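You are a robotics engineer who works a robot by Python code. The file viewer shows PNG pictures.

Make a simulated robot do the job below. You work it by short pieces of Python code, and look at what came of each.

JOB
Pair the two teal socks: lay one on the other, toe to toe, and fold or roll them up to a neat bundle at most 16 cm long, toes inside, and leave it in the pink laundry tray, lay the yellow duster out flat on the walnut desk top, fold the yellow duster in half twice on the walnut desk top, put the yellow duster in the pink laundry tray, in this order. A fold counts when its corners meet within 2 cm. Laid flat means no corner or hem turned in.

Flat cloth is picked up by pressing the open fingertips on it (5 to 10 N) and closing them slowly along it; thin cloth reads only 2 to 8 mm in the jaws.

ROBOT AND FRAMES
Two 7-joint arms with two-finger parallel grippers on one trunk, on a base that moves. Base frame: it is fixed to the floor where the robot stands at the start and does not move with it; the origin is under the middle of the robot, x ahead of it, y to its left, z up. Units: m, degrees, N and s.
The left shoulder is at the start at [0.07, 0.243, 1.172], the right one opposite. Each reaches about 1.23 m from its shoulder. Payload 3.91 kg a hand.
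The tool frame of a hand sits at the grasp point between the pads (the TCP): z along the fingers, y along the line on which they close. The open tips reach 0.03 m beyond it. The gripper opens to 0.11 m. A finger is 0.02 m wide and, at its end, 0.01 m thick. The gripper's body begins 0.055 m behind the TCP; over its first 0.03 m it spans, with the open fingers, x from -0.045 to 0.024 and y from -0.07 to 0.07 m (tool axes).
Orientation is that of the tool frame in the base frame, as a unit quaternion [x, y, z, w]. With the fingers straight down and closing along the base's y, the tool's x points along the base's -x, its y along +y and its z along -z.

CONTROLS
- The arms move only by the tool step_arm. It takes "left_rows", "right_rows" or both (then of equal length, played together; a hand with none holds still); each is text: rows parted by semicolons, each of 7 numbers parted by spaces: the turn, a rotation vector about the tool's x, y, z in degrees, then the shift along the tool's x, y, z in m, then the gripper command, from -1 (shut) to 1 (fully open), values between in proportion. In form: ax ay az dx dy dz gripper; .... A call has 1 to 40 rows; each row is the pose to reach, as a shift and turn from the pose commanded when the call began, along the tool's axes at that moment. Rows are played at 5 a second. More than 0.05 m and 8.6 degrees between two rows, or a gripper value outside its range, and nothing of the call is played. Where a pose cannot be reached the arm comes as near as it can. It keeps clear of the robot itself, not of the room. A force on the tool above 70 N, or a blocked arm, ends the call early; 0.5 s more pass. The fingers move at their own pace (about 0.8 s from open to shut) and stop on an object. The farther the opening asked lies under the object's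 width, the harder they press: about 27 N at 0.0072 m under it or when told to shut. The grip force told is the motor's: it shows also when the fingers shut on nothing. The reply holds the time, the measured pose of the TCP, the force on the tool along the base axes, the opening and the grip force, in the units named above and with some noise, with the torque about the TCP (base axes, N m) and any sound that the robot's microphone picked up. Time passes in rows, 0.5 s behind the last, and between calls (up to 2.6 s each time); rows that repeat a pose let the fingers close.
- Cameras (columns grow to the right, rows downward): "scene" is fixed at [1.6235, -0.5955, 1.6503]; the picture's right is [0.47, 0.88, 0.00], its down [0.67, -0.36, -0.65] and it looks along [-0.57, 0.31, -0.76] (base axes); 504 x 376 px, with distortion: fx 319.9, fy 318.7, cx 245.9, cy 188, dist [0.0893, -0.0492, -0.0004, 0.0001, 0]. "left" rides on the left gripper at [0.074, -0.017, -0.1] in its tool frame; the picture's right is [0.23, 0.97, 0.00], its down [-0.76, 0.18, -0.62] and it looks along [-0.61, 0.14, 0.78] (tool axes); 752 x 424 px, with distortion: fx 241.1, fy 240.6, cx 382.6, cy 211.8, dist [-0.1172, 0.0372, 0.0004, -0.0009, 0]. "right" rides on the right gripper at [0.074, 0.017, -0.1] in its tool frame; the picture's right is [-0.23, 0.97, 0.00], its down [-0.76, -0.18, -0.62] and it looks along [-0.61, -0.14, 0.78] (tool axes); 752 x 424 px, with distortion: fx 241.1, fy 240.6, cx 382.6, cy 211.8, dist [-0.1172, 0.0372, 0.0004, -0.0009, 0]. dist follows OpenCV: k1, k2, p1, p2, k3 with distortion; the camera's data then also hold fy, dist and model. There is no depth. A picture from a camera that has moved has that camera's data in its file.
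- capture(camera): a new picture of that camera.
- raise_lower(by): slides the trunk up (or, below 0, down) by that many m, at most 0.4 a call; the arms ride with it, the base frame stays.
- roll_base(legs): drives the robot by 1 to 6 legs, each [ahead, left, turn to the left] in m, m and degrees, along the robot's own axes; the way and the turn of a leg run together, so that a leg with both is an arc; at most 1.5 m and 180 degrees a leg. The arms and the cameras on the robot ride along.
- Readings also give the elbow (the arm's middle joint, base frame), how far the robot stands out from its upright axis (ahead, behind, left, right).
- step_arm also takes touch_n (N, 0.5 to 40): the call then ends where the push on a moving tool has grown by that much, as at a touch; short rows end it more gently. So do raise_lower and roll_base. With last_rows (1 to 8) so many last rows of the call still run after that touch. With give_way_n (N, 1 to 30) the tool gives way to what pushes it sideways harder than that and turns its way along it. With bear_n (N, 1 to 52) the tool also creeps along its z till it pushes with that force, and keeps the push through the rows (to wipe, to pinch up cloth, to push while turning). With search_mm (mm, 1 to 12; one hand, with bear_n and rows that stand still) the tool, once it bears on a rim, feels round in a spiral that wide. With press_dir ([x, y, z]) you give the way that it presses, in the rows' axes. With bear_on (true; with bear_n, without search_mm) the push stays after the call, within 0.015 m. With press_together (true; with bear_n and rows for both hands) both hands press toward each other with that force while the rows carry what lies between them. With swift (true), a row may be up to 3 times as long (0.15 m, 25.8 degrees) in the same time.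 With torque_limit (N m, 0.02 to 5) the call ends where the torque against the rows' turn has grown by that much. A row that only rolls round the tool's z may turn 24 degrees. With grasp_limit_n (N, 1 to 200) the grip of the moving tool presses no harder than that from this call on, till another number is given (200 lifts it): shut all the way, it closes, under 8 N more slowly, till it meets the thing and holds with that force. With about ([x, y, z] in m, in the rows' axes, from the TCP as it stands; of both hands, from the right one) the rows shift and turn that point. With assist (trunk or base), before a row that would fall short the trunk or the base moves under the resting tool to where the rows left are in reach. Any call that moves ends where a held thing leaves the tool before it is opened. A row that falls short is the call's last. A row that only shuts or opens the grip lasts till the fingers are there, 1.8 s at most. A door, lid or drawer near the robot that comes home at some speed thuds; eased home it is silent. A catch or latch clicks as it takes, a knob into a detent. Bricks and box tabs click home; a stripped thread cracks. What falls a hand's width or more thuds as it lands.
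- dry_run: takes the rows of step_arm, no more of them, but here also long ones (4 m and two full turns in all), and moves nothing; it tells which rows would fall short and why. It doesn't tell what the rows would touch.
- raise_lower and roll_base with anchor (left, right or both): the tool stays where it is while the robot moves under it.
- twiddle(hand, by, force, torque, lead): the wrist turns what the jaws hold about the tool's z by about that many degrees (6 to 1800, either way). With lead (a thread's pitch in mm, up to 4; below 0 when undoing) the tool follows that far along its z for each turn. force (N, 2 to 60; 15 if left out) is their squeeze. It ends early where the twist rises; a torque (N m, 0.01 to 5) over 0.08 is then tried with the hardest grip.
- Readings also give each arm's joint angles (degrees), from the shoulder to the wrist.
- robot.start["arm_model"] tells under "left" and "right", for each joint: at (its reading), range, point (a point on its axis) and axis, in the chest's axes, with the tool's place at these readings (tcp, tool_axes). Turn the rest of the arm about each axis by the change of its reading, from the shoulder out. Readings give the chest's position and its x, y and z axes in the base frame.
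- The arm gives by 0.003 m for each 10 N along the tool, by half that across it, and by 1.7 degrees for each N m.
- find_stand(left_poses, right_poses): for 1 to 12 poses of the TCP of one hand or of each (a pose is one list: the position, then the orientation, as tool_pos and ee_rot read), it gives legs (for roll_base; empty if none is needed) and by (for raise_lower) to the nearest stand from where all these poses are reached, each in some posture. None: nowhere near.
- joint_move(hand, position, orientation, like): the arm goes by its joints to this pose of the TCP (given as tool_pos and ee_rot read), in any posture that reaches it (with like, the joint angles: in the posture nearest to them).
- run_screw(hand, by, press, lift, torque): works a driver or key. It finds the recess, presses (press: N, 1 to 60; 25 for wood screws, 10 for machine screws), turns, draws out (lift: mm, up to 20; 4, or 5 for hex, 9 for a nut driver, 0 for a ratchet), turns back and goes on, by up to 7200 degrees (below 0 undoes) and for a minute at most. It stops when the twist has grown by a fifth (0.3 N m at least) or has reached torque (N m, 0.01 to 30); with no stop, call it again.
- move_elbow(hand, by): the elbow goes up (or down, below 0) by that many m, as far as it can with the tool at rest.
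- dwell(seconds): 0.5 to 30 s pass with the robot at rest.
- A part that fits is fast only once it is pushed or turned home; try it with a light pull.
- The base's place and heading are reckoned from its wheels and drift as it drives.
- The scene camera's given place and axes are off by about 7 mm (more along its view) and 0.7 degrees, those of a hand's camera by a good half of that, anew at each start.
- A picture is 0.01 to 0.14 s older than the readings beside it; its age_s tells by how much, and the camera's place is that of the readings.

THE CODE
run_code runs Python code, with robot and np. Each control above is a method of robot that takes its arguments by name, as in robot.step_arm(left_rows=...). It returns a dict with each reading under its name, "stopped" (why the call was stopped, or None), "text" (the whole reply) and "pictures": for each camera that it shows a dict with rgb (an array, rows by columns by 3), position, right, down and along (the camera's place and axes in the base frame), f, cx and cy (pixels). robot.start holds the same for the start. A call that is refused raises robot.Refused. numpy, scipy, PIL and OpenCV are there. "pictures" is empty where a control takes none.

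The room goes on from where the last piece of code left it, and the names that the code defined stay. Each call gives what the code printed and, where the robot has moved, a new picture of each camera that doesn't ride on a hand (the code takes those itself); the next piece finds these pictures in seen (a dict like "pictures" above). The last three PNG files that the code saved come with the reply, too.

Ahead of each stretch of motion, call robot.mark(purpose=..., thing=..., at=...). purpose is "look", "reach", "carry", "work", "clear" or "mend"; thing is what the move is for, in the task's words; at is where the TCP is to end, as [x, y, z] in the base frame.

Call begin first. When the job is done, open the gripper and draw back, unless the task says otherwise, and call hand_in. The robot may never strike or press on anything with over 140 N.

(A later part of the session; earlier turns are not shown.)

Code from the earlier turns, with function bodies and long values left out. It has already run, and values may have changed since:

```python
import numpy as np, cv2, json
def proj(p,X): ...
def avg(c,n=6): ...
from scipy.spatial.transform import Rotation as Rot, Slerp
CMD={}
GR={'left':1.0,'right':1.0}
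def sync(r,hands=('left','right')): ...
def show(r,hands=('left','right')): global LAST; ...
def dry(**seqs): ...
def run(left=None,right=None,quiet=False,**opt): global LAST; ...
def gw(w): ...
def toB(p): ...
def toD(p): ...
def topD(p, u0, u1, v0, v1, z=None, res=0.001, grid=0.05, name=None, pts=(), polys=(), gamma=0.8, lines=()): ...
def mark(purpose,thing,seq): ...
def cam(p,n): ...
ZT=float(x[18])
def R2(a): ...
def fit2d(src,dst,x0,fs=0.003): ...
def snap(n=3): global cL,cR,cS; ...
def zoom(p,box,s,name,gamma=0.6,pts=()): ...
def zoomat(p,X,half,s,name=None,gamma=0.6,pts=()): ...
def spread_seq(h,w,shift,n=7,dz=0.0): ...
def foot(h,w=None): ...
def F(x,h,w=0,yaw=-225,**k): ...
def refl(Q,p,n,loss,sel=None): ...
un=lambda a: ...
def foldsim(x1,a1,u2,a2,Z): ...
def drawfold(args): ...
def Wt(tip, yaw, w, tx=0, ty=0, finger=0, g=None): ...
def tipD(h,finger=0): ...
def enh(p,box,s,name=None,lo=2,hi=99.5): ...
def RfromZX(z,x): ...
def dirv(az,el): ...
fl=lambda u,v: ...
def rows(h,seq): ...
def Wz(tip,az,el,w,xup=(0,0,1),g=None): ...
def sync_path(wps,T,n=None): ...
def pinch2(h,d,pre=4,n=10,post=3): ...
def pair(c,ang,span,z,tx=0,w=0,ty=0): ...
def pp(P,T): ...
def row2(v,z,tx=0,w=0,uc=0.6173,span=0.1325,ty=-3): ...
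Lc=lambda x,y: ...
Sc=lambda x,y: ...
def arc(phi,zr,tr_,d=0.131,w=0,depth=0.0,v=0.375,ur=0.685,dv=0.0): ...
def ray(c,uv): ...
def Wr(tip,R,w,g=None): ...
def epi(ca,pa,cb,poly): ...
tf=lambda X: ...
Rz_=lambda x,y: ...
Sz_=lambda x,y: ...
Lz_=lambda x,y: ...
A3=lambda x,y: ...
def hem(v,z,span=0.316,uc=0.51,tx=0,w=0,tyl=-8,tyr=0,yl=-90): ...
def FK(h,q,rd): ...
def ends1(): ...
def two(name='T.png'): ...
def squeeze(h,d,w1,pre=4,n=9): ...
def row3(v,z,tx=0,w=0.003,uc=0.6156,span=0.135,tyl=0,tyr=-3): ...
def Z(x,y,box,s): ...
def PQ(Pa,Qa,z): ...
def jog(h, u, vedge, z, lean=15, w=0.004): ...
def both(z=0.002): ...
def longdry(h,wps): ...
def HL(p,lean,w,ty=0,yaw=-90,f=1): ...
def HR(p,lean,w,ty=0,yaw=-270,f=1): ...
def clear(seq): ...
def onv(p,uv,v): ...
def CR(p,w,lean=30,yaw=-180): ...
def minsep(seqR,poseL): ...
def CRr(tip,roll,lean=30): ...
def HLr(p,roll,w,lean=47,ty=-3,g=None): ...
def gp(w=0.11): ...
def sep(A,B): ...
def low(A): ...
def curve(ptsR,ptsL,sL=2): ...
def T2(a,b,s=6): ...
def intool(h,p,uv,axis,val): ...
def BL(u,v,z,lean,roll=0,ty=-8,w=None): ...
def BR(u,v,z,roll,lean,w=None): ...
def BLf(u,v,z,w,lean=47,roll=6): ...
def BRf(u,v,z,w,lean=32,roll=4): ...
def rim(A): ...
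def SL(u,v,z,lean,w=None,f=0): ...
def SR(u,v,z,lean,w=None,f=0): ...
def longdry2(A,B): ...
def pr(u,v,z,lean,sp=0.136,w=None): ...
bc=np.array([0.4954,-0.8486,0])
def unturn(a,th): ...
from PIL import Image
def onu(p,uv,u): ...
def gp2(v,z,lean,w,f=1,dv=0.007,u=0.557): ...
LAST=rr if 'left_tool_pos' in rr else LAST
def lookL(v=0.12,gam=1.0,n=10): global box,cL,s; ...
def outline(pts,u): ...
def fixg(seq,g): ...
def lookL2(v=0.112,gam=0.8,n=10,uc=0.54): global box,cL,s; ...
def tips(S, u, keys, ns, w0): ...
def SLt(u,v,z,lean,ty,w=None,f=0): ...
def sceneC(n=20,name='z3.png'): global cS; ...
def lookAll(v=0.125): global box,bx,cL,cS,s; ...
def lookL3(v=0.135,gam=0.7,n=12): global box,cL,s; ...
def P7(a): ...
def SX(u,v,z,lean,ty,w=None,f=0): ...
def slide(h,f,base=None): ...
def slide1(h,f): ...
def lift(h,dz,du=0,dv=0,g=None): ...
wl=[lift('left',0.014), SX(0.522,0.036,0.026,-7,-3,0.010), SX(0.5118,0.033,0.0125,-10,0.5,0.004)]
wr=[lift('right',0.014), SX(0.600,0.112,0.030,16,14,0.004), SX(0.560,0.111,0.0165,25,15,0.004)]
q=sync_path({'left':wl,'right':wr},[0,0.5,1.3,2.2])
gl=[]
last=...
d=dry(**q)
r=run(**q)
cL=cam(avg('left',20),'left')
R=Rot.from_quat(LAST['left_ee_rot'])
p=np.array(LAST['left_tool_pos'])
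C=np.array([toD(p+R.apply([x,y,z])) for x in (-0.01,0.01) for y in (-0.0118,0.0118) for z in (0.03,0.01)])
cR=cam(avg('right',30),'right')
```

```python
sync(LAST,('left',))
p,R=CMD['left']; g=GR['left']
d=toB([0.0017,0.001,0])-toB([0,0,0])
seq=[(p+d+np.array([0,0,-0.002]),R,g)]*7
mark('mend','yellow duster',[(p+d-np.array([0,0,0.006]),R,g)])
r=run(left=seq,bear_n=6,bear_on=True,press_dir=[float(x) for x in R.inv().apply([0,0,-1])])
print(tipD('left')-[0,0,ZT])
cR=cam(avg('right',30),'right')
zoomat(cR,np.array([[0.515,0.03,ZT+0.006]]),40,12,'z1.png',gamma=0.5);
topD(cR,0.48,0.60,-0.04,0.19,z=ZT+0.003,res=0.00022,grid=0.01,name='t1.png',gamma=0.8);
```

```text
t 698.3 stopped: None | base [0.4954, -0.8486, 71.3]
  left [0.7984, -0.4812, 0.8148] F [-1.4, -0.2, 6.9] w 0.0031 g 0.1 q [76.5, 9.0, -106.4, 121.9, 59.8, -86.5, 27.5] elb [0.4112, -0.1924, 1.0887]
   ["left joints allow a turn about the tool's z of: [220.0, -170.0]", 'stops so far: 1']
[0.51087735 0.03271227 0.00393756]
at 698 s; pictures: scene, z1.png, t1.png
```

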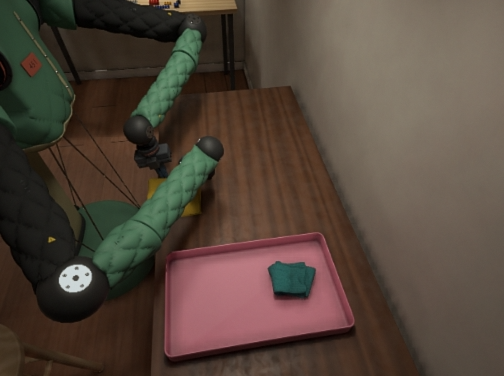

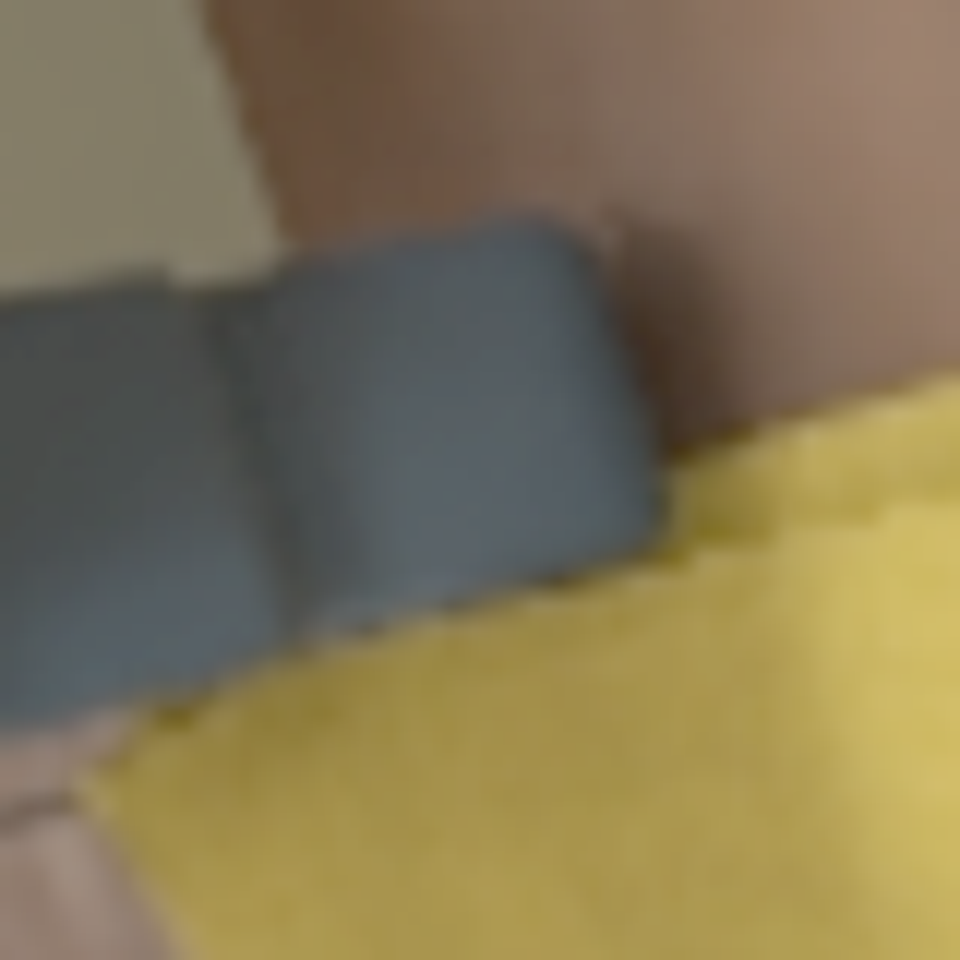

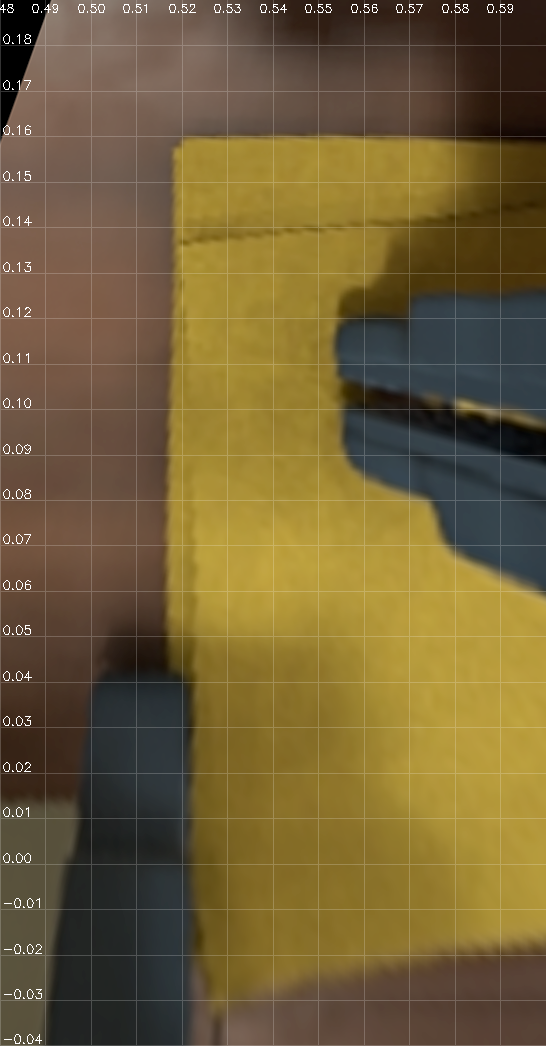

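```python
sync(LAST,('right',))
p,R=CMD['right']; g=GR['right']
dB=toB([0.12,0.99,0])-toB([0,0,0]); p=p+np.array([0,0,-0.002])
seq=[(p,R,g)]*5+[(p+dB*0.002*k,R,g) for k in range(1,9)]+[(p+dB*0.016,R,g)]
mark('mend','yellow duster',seq)
r=run(right=seq,bear_n=2,bear_on=True,press_dir=[float(x) for x in R.inv().apply([0,0,-1])])
print(tipD('left')-[0,0,ZT],tipD('right')-[0,0,ZT])
cL=cam(avg('left',20),'left'); cR=cam(avg('right',20),'right')
topD(cL,0.48,0.60,-0.04,0.19,z=ZT+0.003,res=0.00022,grid=0.01,name='t1.png',gamma=1.2)
topD(cR,0.48,0.68,-0.04,0.19,z=ZT+0.003,res=0.00022,grid=0.01,name='t2.png',gamma=0.8);
cS=cam(avg('scene',20),'scene'); zoom(cS,(145,160,215,225),14,'z3.png',gamma=0.9);
```

```text
t 701.3 stopped: None | base [0.4954, -0.8486, 71.3]
  right [0.8894, -0.3945, 0.8183] F [-0.8, 0.0, 1.8] w 0.003 g 0.1 q [57.7, 57.7, -78.7, 117.5, -83.6, 83.5, -30.3] elb [1.2514, -0.7404, 1.0625]
   ["right joints allow a turn about the tool's z of: [200.0, -140.0]", 'stops so far: 1']
[0.51084451 0.03280672 0.00393756] [0.56077723 0.12704254 0.01082769]
at 701 s; pictures: scene, t1.png, t2.png, z3.png
```

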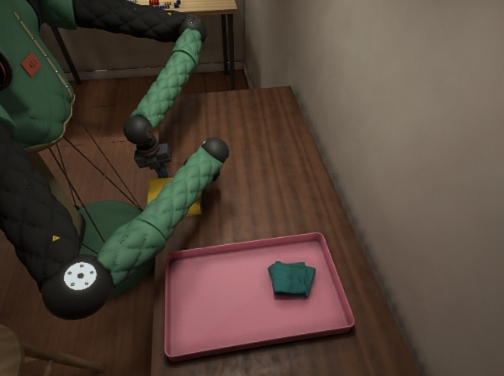

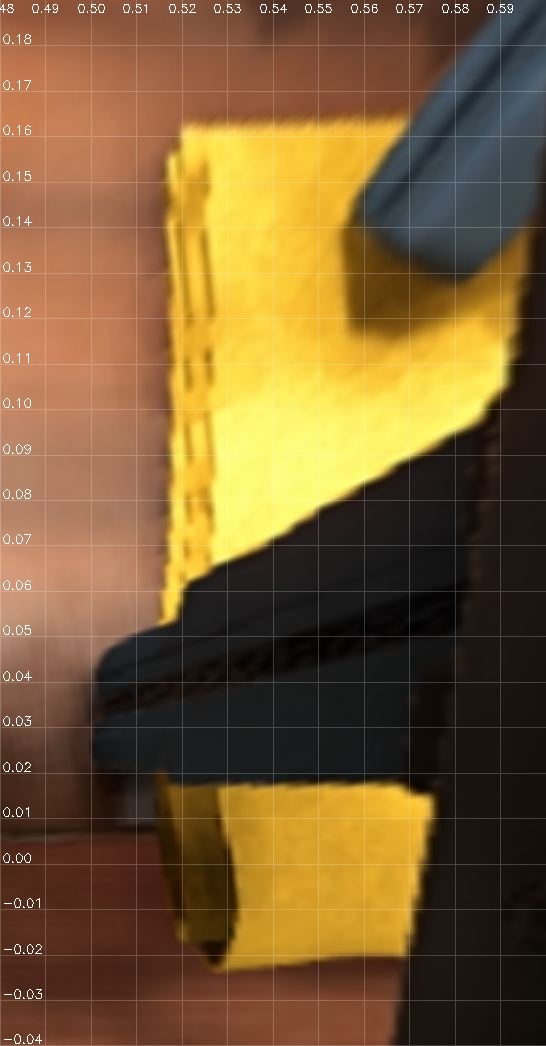

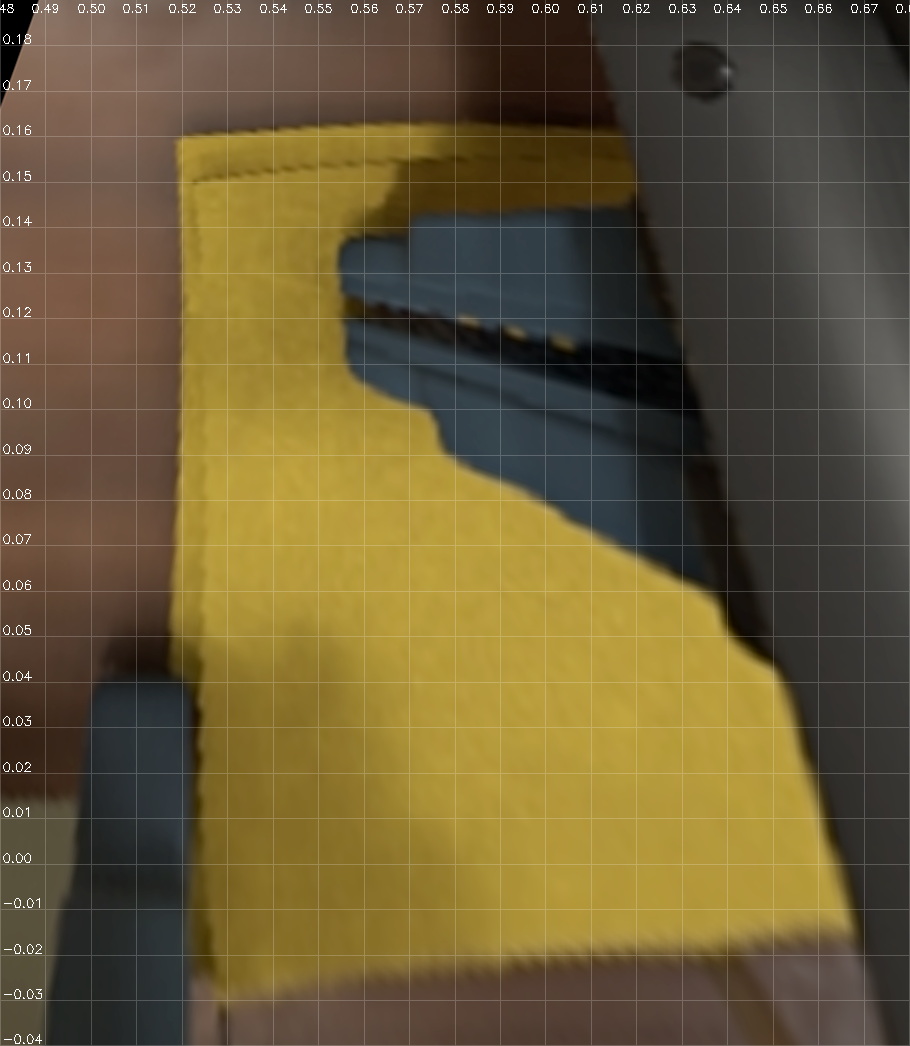

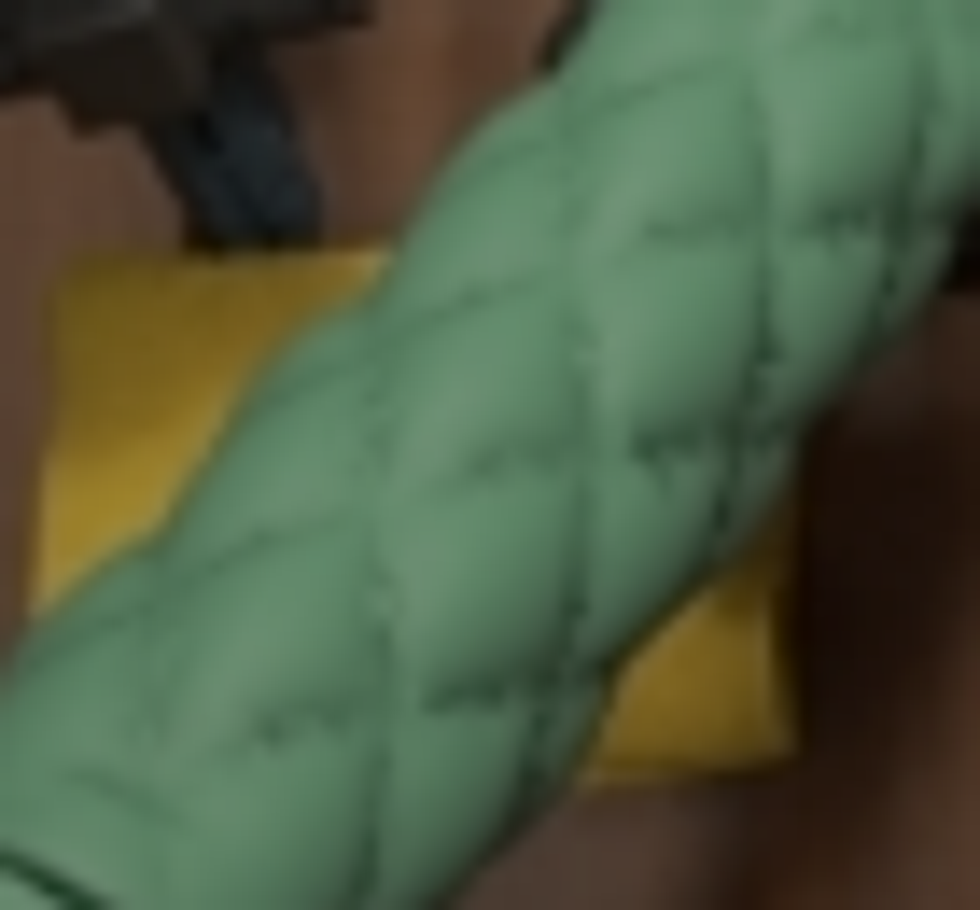

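```python
sync(LAST)
def dz(a,d): return (a[0]+np.array([0,0,d]),a[1],a[2])
UL,UR=0.542,0.676
def PX(u0,v,z,lean,w=None,f=0,sp=UR-UL): return SX(u0,v,z,lean,-8,w,f),SX(u0+sp,v,z,lean,12,w,f)
for T in (0.05,0.08,0.10,0.13):
  for lean in (-60,-68,-75):
    W=[PX(UL,0.02,0.10,-20,0.03),PX(UL,-0.05,0.05,-50,0.05),PX(UL,-0.045,-0.022,lean,0.05,-1),PX(UL,0.003,-0.022,lean,0.05,-1),PX(UL,0.006,0.003,lean,0.006),PX(UL,0.02,0.05,-50),PX(UL,0.06,0.11,-35),PX(UL,0.11,0.17,-15),PX(UL,0.14,0.24,0)]
    A=[dz(a,-T) for a,b in W]; B=[dz(b,-T) for a,b in W]
    print(T,lean,sep(A,B).min(),end=' '); longdry2(A,B)
```

```text
0.05 -60 0.038 right hand would fall short: row 1, 2, 3, 4, 5, 6, 7, 8 (row 1: joint 4 at its end (1 is at the shoulder); short by 0.023 m and 6.0 degrees; another posture of the arm reaches the last pose; with assist the robot looks for a place from which the rows are in reach)
0.05 -68 0.038 right hand would fall short: row 1, 2, 3, 4, 5, 6, 7, 8 (row 1: joint 4 at its end (1 is at the shoulder); short by 0.023 m and 6.0 degrees; another posture of the arm reaches the last pose; with assist the robot looks for a place from which the rows are in reach)
0.05 -75 0.038 right hand would fall short: row 1, 2, 3, 4, 5, 6, 7, 8 (row 1: joint 4 at its end (1 is at the shoulder); short by 0.023 m and 6.0 degrees; another posture of the arm reaches the last pose; with assist the robot looks for a place from which the rows are in reach)
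0.08 -60 0.038 right hand would fall short: row 1, 2, 3, 4, 7 (row 1: joint 4 at its end (1 is at the shoulder); short by 0.008 m and 2.0 degrees; another posture of the arm reaches the last pose; with assist the robot looks for a place from which the rows are in reach)
0.08 -68 0.038 right hand would fall short: row 1, 2, 3, 4, 7 (row 1: joint 4 at its end (1 is at the shoulder); short by 0.008 m and 2.0 degrees; another posture of the arm reaches the last pose; with assist the robot looks for a place from which the rows are in reach)
0.08 -75 0.038 right hand would fall short: row 1, 2, 3, 4, 7 (row 1: joint 4 at its end (1 is at the shoulder); short by 0.008 m and 2.0 degrees; another posture of the arm reaches the last pose; with assist the robot looks for a place from which the rows are in reach)
0.1 -60 0.038 right hand would fall short: row 2, 3 (row 2: joint 4 at its end (1 is at the shoulder); short by 0.092 m and 28.0 degrees; another posture of the arm reaches the last pose; with assist the robot looks for a place from which the rows are in reach)
0.1 -68 0.038 right hand would fall short: row 2, 3, 4 (row 2: joint 4 at its end (1 is at the shoulder); short by 0.092 m and 28.0 degrees; another posture of the arm reaches the last pose; with assist the robot looks for a place from which the rows are in reach)
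0.1 -75 0.038 right hand would fall short: row 2, 3, 4 (row 2: joint 4 at its end (1 is at the shoulder); short by 0.092 m and 28.0 degrees; another posture of the arm reaches the last pose; with assist the robot looks for a place from which the rows are in reach)
0.13 -60 0.038 every row is in reach
0.13 -68 0.038 every row is in reach
0.13 -75 0.038 every row is in reach
at 701 s; pictures: scene
```

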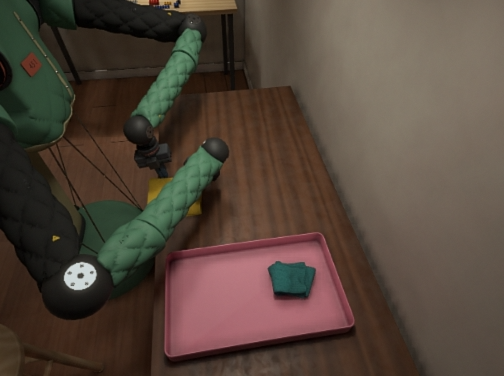

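```python
for T in (0.15,0.18):
  for lean in (-75,-82,-90):
    W=[PX(UL,0.02,0.10,-20,0.03),PX(UL,-0.05,0.05,-50,0.05),PX(UL,-0.045,-0.022,lean,0.05,-1),PX(UL,0.003,-0.022,lean,0.05,-1),PX(UL,0.006,0.003,lean,0.006),PX(UL,0.02,0.05,-55),PX(UL,0.06,0.11,-35),PX(UL,0.11,0.17,-15),PX(UL,0.14,0.24,0)]
    A=[dz(a,-T) for a,b in W]; B=[dz(b,-T) for a,b in W]
    print(T,lean,end=' '); longdry2(A,B)
print(bc)
for T in (0.0,0.08,0.15):
  for th in (22,30):
    W=[PX(0.90,0.20,0.27,0),PX(0.90,0.29,0.20,0),PX(0.90,0.25,0.13,-8),PX(0.90,0.18,0.06,-20),PX(0.90,0.135,0.02,-28),PX(0.90,0.12,0.12,-15)]
    A=[dz(unturn(a,th),-T) for a,b in W]; B=[dz(unturn(b,th),-T) for a,b in W]
    print('tray',T,th,end=' '); longdry2(A,B)
```

```text
0.15 -75 every row is in reach
0.15 -82 every row is in reach
0.15 -90 every row is in reach
0.18 -75 every row is in reach
0.18 -82 every row is in reach
0.18 -90 every row is in reach
[ 0.4954 -0.8486  0.    ]
tray 0.0 22 every row is in reach
tray 0.0 30 every row is in reach
tray 0.08 22 every row is in reach
tray 0.08 30 every row is in reach
tray 0.15 22 every row is in reach
tray 0.15 30 every row is in reach
at 701 s; pictures: scene
```

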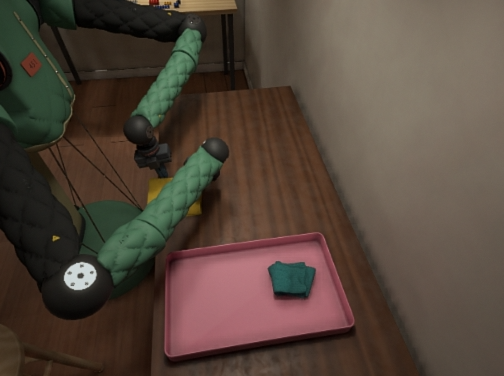

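```python
robot.mark(purpose='clear',thing='yellow duster',at=[round(float(x),4) for x in CMD['left'][0]+np.array([0,0,0.15])])
r=robot.raise_lower(by=0.15); show(r); sync(r)
print(tipD('left')-[0,0,ZT],tipD('right')-[0,0,ZT])
cL=cam(avg('left',20),'left'); cR=cam(avg('right',20),'right')
topD(cL,0.48,0.74,-0.06,0.20,z=ZT+0.003,res=0.0003,grid=0.02,name='t1.png',gamma=1.2)
topD(cR,0.48,0.74,-0.06,0.20,z=ZT+0.003,res=0.0003,grid=0.02,name='t2.png',gamma=0.8);
cS=cam(avg('scene',20),'scene'); zoom(cS,(145,160,215,225),14,'z3.png',gamma=0.9);
```

```text
t 703.8 stopped: None | base [0.4954, -0.8487, 71.3]
  left [0.7985, -0.4806, 0.9616] F [-0.3, 0.4, 0.5] w 0.0036 g 0.0 q [76.5, 8.8, -106.6, 121.9, 59.7, -86.6, 27.7] elb [0.4129, -0.19, 1.2397]
  right [0.891, -0.3941, 0.9661] F [0.0, -0.3, -0.9] w 0.0035 g 0.1 q [57.6, 57.7, -78.6, 117.7, -83.7, 83.4, -30.1] elb [1.2545, -0.7414, 1.2096]
   ['stops so far: 1']
[0.51071064 0.03335917 0.150746  ] [0.56215736 0.12798855 0.15860738]
at 704 s; pictures: scene, t1.png, t2.png, z3.png
```

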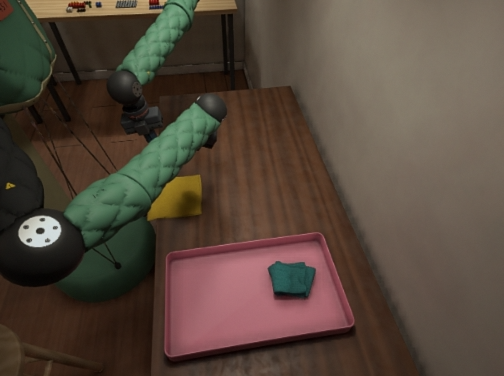

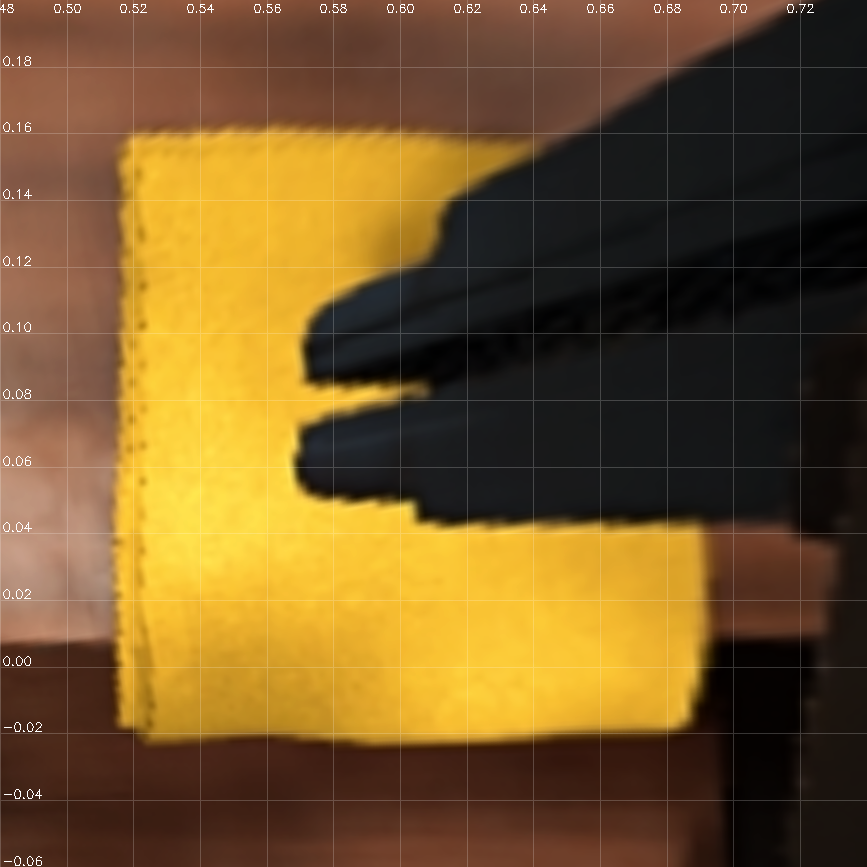

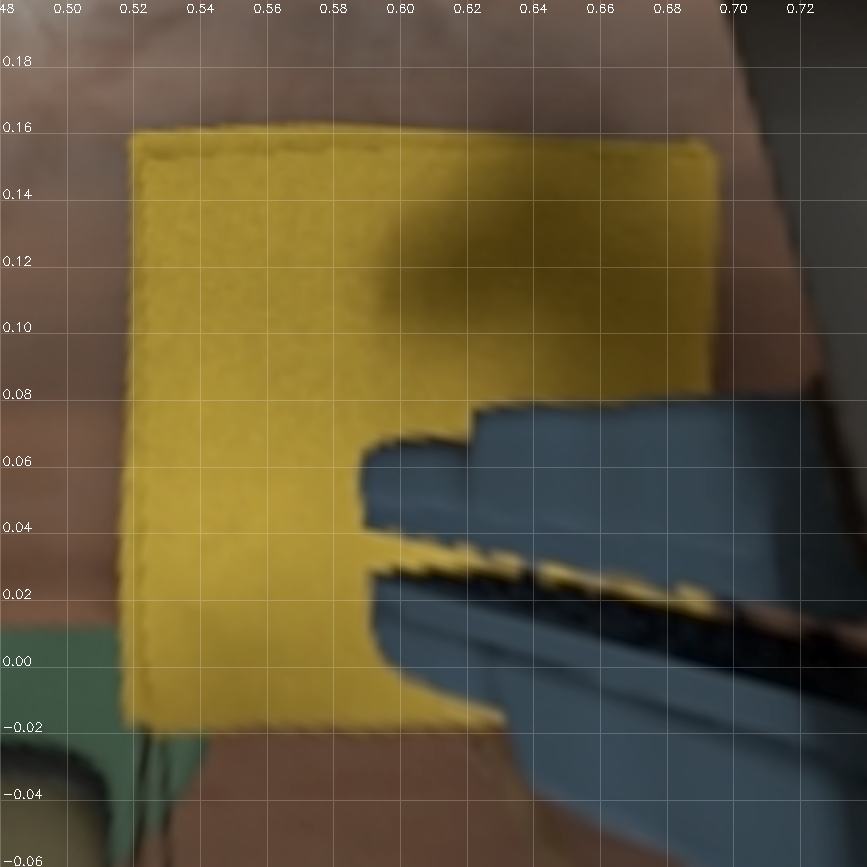

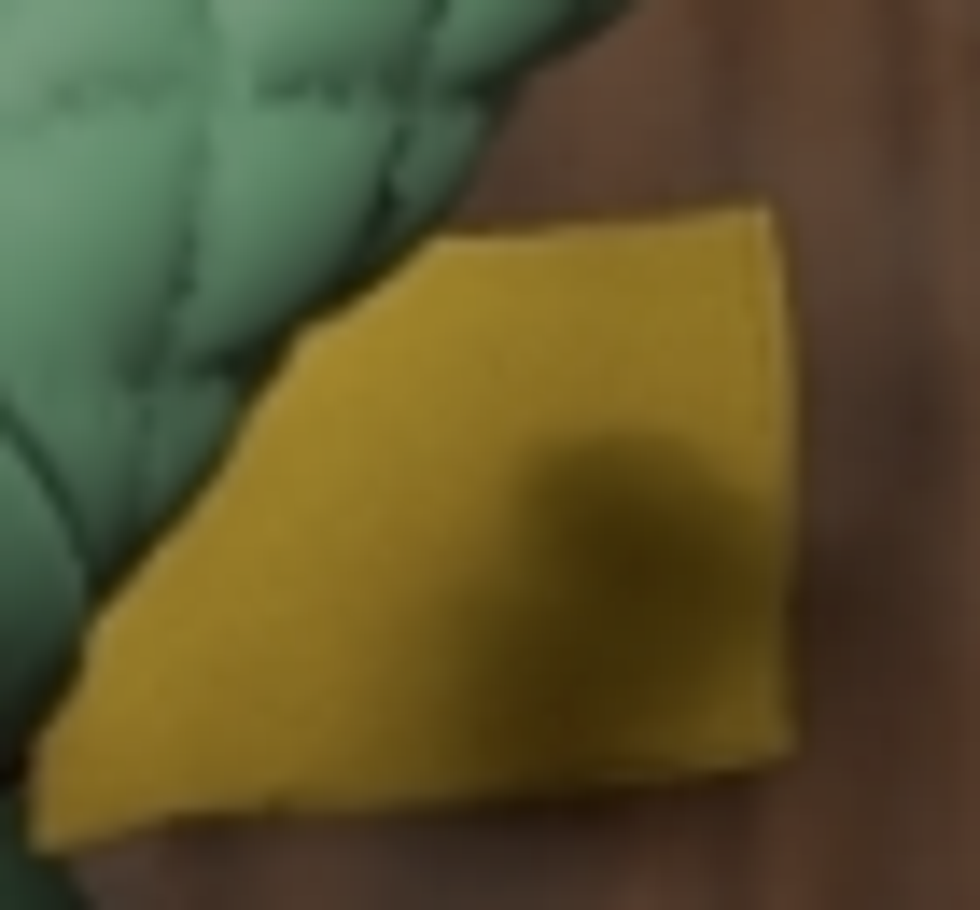

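```python
LE=-75
wl=[SX(0.520,0.018,0.135,-20,-4,0.015), SX(0.536,-0.018,0.095,-40,-8,0.035), SX(UL,-0.046,0.040,-62,-8,0.052), SX(UL,-0.040,-0.026,LE,-8,0.052,-1)]
wr=[SX(0.620,0.090,0.150,10,14,0.015), SX(0.665,0.015,0.105,-25,12,0.035), SX(UR,-0.044,0.042,-58,12,0.052), SX(UR,-0.040,-0.026,LE,12,0.052,-1)]
q=sync_path({'left':wl,'right':wr},[0,0.9,2.0,3.1,4.0])
def stepg(seq,g0):
    out=[]; last=g0; gend=seq[-1][2]
    for a in seq:
        g=a[2] if abs(a[2]-last)*0.055>=0.0034 else last
        if g!=last and abs(gend-g)*0.055<0.0034: g=gend
        out.append((a[0],a[1],g)); last=g
    return out
for h in q: q[h]=stepg(q[h],GR[h])
print([round((a[2]+1)*0.055,4) for a in q['left']]); print(sep(q['left'],q['right']))
def deskgap(A):
    out=[]
    for a in A:
        X=np.array([toD(x) for x in a[0]+a[1].apply(gp((a[2]+1)*0.055))])
        out.append(np.min(np.hypot(np.maximum(-0.022-X[:,1],0),np.maximum(X[:,2]-ZT-0.008,0))))
    return np.round(out,3)
print(deskgap(q['left']),deskgap(q['right']))
d=dry(**q)
```

```text
[0.004, 0.004, 0.0089, 0.0089, 0.0138, 0.0138, 0.0205, 0.0241, 0.0277, 0.0314, 0.035, 0.035, 0.0412, 0.0412, 0.0473, 0.0473, 0.052, 0.052, 0.052, 0.052, 0.052, 0.052]
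[0.022 0.027 0.036 0.047 0.045 0.034 0.022 0.017 0.023 0.028 0.032 0.034
 0.036 0.036 0.037 0.037 0.038 0.038 0.038 0.038 0.038 0.038]
[0.14  0.137 0.133 0.128 0.123 0.117 0.108 0.099 0.089 0.079 0.069 0.061
 0.052 0.047 0.043 0.038 0.034 0.032 0.028 0.024 0.019 0.016] [0.142 0.142 0.14  0.139 0.137 0.135 0.132 0.121 0.109 0.096 0.083 0.07
 0.056 0.048 0.043 0.038 0.033 0.03  0.027 0.022 0.018 0.016]
DRY every row is in reach
at 704 s; pictures: scene
```

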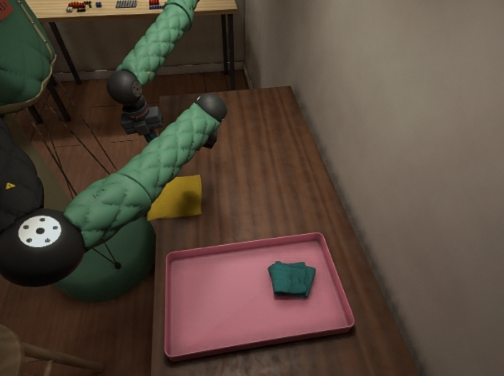

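```python
mark('reach','yellow duster',q['left'])
r=run(**q)
for h in ('left','right'): print(h,tipD(h,-1)-[0,0,ZT],tipD(h,1)-[0,0,ZT],toD(np.array(r[h+'_elbow'])))
cL=cam(avg('left',16),'left'); cR=cam(avg('right',16),'right')
zoom(cL,(150,0,650,424),2,'z1.png',gamma=0.8); zoom(cR,(150,0,650,424),2,'z2.png',gamma=0.7);
```

```text
t 716.5 stopped: None | base [0.4953, -0.8487, 71.3]
  left [0.7939, -0.5742, 0.7883] F [-0.7, 0.4, 0.1] w 0.0516 g 0.1 q [9.4, 14.1, -88.7, 106.9, -64.6, -81.6, -3.3] elb [0.2311, -0.5868, 0.8484]
  right [0.9296, -0.6234, 0.7883] F [0.8, -0.4, 0.2] w 0.0516 g 0.0 q [-49.8, 24.4, 0.8, 123.0, -146.2, -4.2, -103.6] elb [0.8489, -1.2653, 1.0274]
   ["left joints allow a turn about the tool's z of: [200.0, -180.0]", "right joints allow a turn about the tool's z of: [320.0, -80.0]", 'stops so far: 1']
left [ 0.54143284 -0.03967292 -0.02564963] [ 0.54157524 -0.02621725  0.02416488] [ 0.00987495 -0.25836608  0.8484    ]
right [ 0.6754622  -0.04175173 -0.02544143] [ 0.675388   -0.02855408  0.0244422 ] [ 0.81624775 -0.69631813  1.0274    ]
at 717 s; pictures: scene, z1.png, z2.png
```

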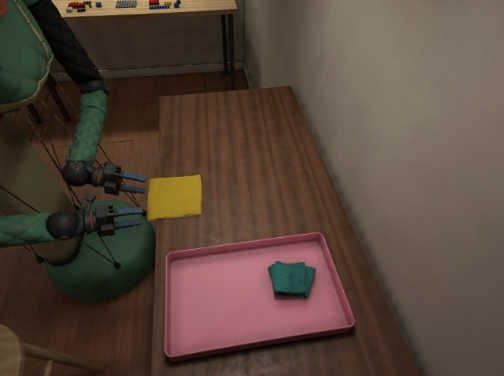

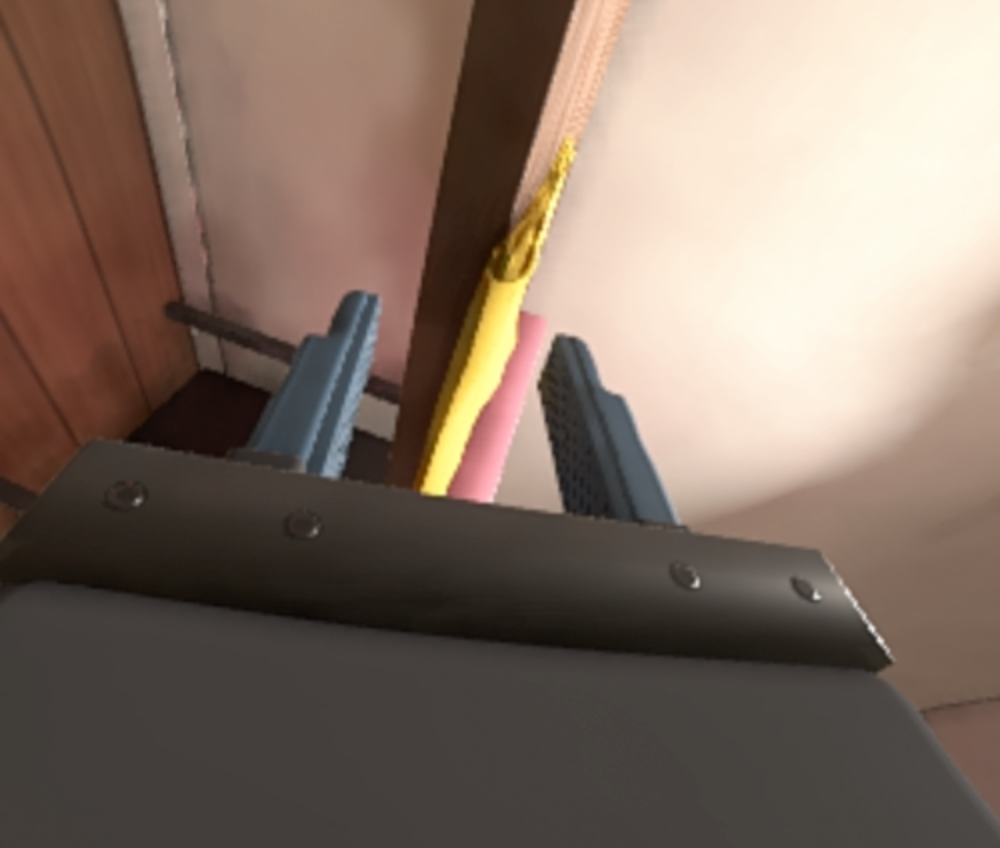

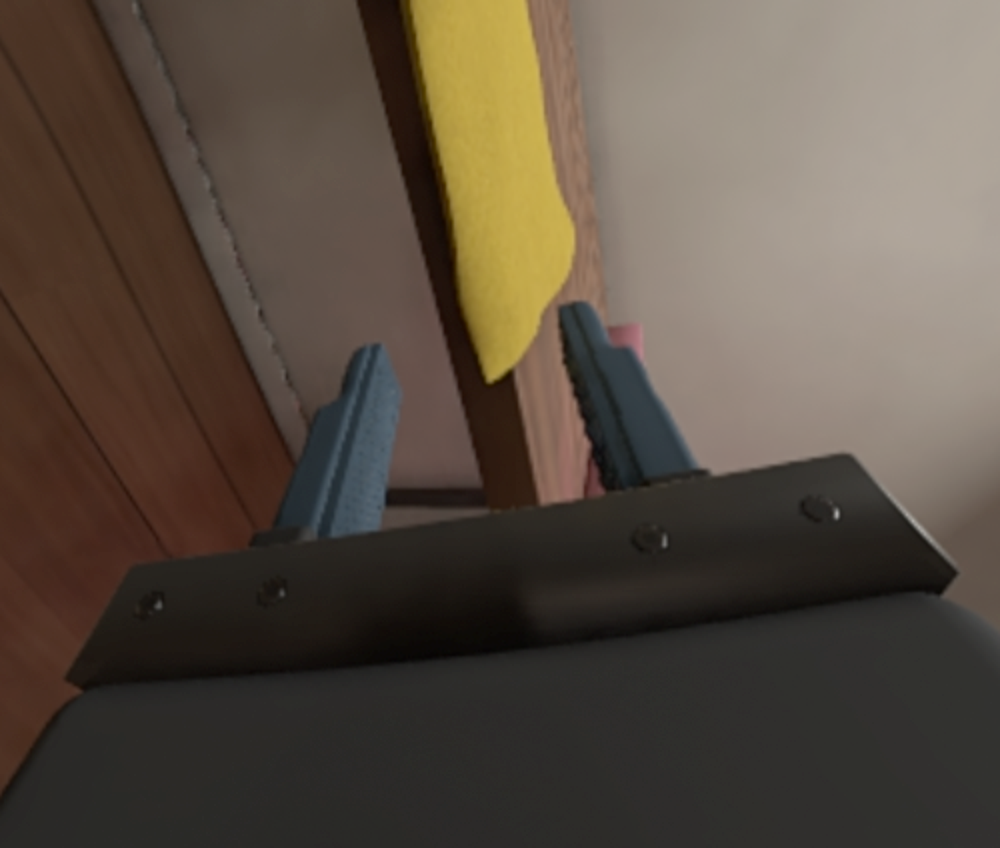

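```python
def sideD(p,u,v0,v1,z0,z1,res=0.0001,name=None,gamma=0.8,grid=0.01):
    Vv,Zz=np.meshgrid(np.arange(v0,v1,res),np.arange(z1,z0,-res))
    uv=proj(p,np.c_[np.full(Vv.size,u),Vv.ravel(),ZT+Zz.ravel()]).astype(np.float32)
    raw=cv2.remap(p['rgb'],uv[:,0].reshape(Vv.shape),uv[:,1].reshape(Vv.shape),cv2.INTER_CUBIC)
    im=(255*(raw/255.)**gamma).astype(np.uint8); ov=im.copy()
    px=lambda v,z:(int(round((v-v0)/res)),int(round((z1-z)/res)))
    vs=np.arange(np.ceil(v0/grid-1e-6)*grid,v1,grid); zs=np.arange(np.ceil(z0/grid-1e-6)*grid,z1,grid)
    for v in vs: cv2.line(ov,px(v,z0),px(v,z1),(0,255,255),1)
    for z in zs: cv2.line(ov,px(v0,z),px(v1,z),(0,255,255),1)
    im=cv2.addWeighted(ov,0.25,im,0.75,0)
    for v in vs: cv2.putText(im,f'{v:.2f}',(px(v,0)[0]-14,12),0,0.4,(0,0,255),1)
    for z in zs: cv2.putText(im,f'{z:.2f}',(2,px(0,z)[1]-2),0,0.4,(0,0,255),1)
    Image.fromarray(im).save(name)
sideD(cL,0.523,-0.06,0.05,-0.04,0.04,name='z1.png')
sideD(cR,0.690,-0.06,0.05,-0.04,0.04,name='z2.png')
print(np.round(cL['position'],3),np.round(cR['position'],3))
cS=cam(avg('scene',20),'scene'); zoom(cS,(135,160,215,230),13,'z3.png',gamma=0.9);
```

```text
[ 0.452 -0.153  0.796] [ 0.631 -0.17   0.832]
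at 717 s; pictures: z1.png, z2.png, z3.png
```

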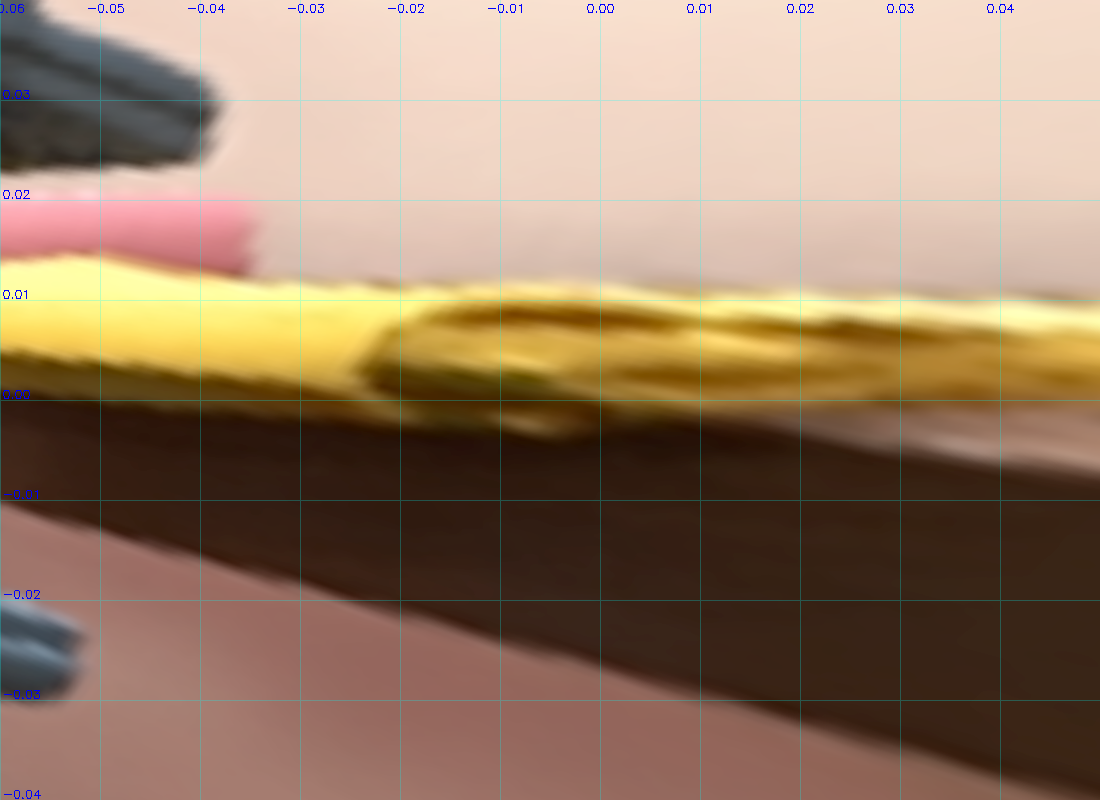

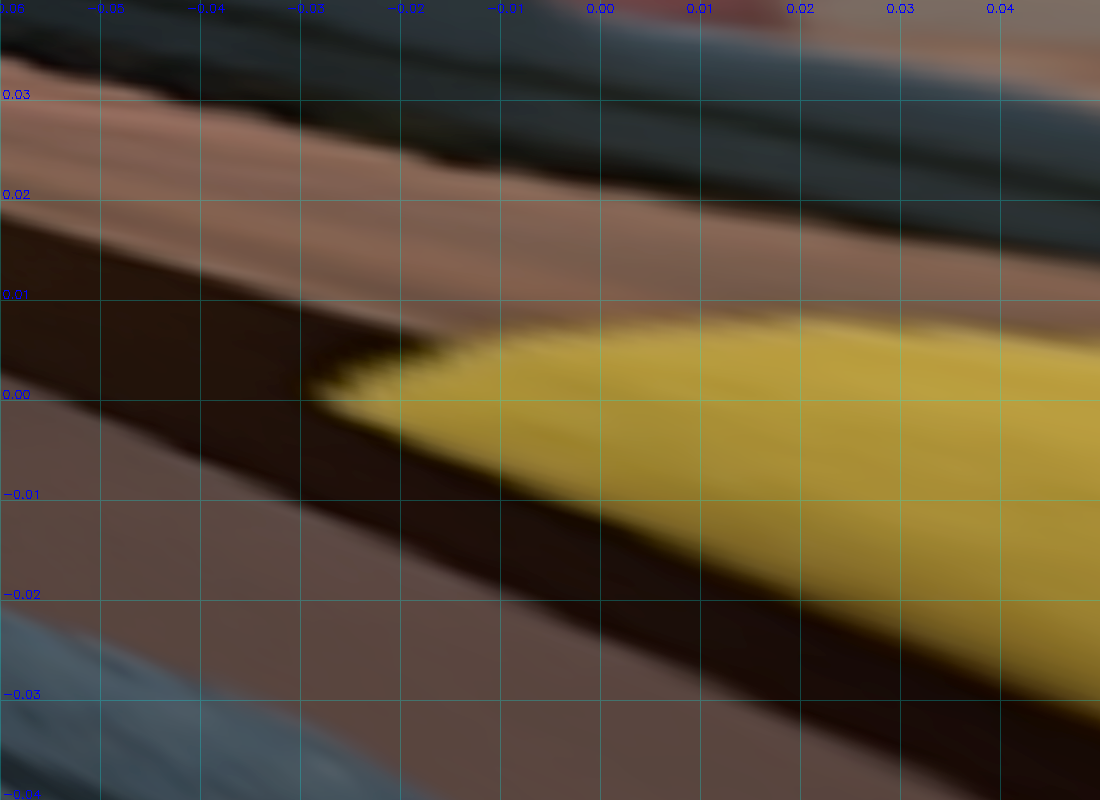

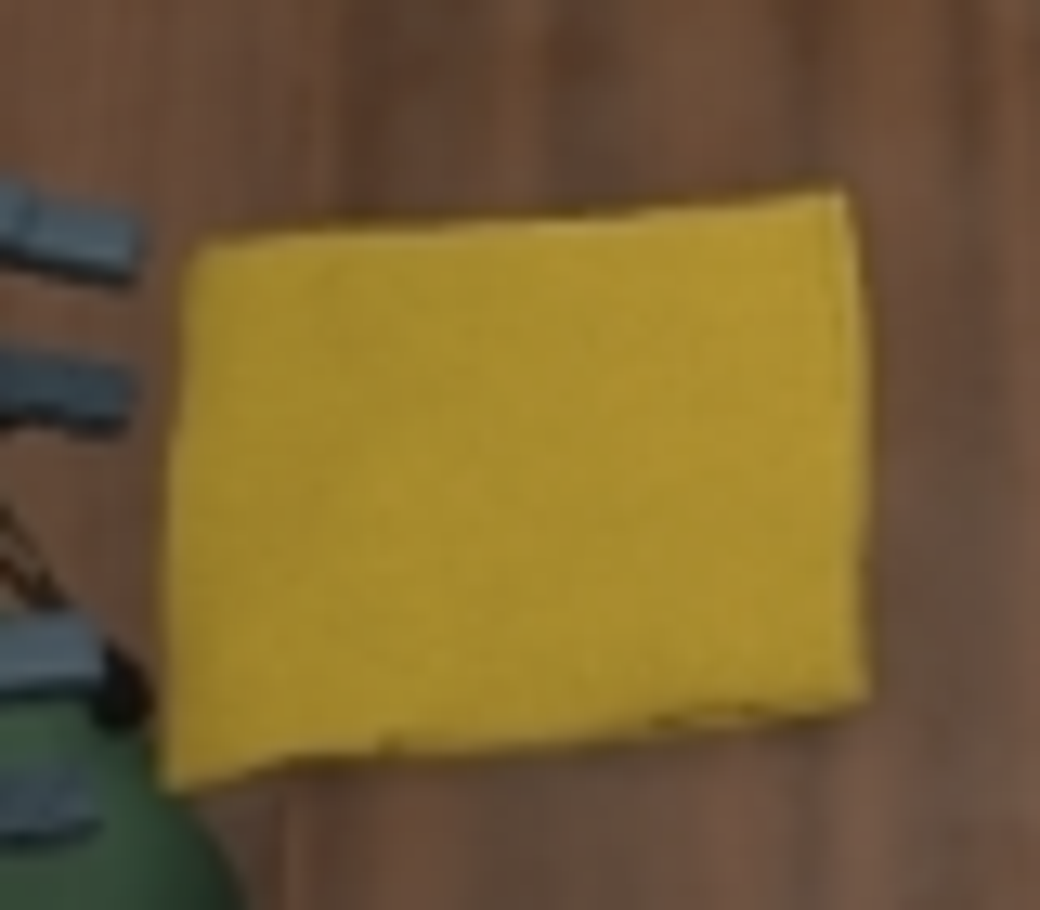

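```python
wl=[SX(UL,-0.015,0.001,LE,-8,0.045),SX(UL,0.0042,0.003,LE,-8,0.034)]
wr=[SX(UR,-0.015,0.001,LE,12,0.045),SX(UR,0.0052,0.003,LE,12,0.034)]
q=sync_path({'left':wl,'right':wr},[0,0.6,1.4])
for h in q: q[h]=stepg(q[h],GR[h])
mark('reach','yellow duster',q['left'])
d=dry(**q); assert 'every row' in d['text']
r=run(**q,touch_n=5)
for h in ('left','right'): print(h,tipD(h,-1)-[0,0,ZT],tipD(h,1)-[0,0,ZT],toD(np.array(r[h+'_elbow'])))
cL=cam(avg('left',16),'left'); cR=cam(avg('right',16),'right')
zoom(cL,(280,60,500,280),4,'z1.png',gamma=0.8); zoom(cR,(280,40,500,260),4,'z2.png',gamma=0.7);
cS=cam(avg('scene',20),'scene'); zoom(cS,(135,160,215,230),13,'z3.png',gamma=0.9);
```

```text
DRY every row is in reach
t 718.7 stopped: None | base [0.4954, -0.8486, 71.3]
  left [0.8053, -0.5388, 0.7927] F [0.7, 0.0, 0.6] w 0.034 g 0.1 q [11.2, 13.9, -86.4, 106.4, -62.2, -79.6, -4.2] elb [0.236, -0.5745, 0.8527]
  right [0.9396, -0.5856, 0.7922] F [-0.8, -0.2, -0.8] w 0.0336 g 0.0 q [-45.5, 23.5, 1.1, 122.7, -145.7, 0.2, -103.7] elb [0.8468, -1.2412, 0.9986]
   ["left joints allow a turn about the tool's z of: [210.0, -180.0]", "right joints allow a turn about the tool's z of: [360.0, -80.0]", 'stops so far: 1']
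left [ 5.40545759e-01 -1.77939424e-04 -1.27431437e-02] [0.5407407  0.00865714 0.02008829] [ 0.01046335 -0.24513907  0.8527    ]
right [ 6.72489792e-01 -4.98576002e-04 -1.28800911e-02] [0.67242918 0.00814504 0.01958904] [ 0.8063489  -0.67424478  0.9986    ]
at 719 s; pictures: scene, z1.png, z2.png, z3.png
```

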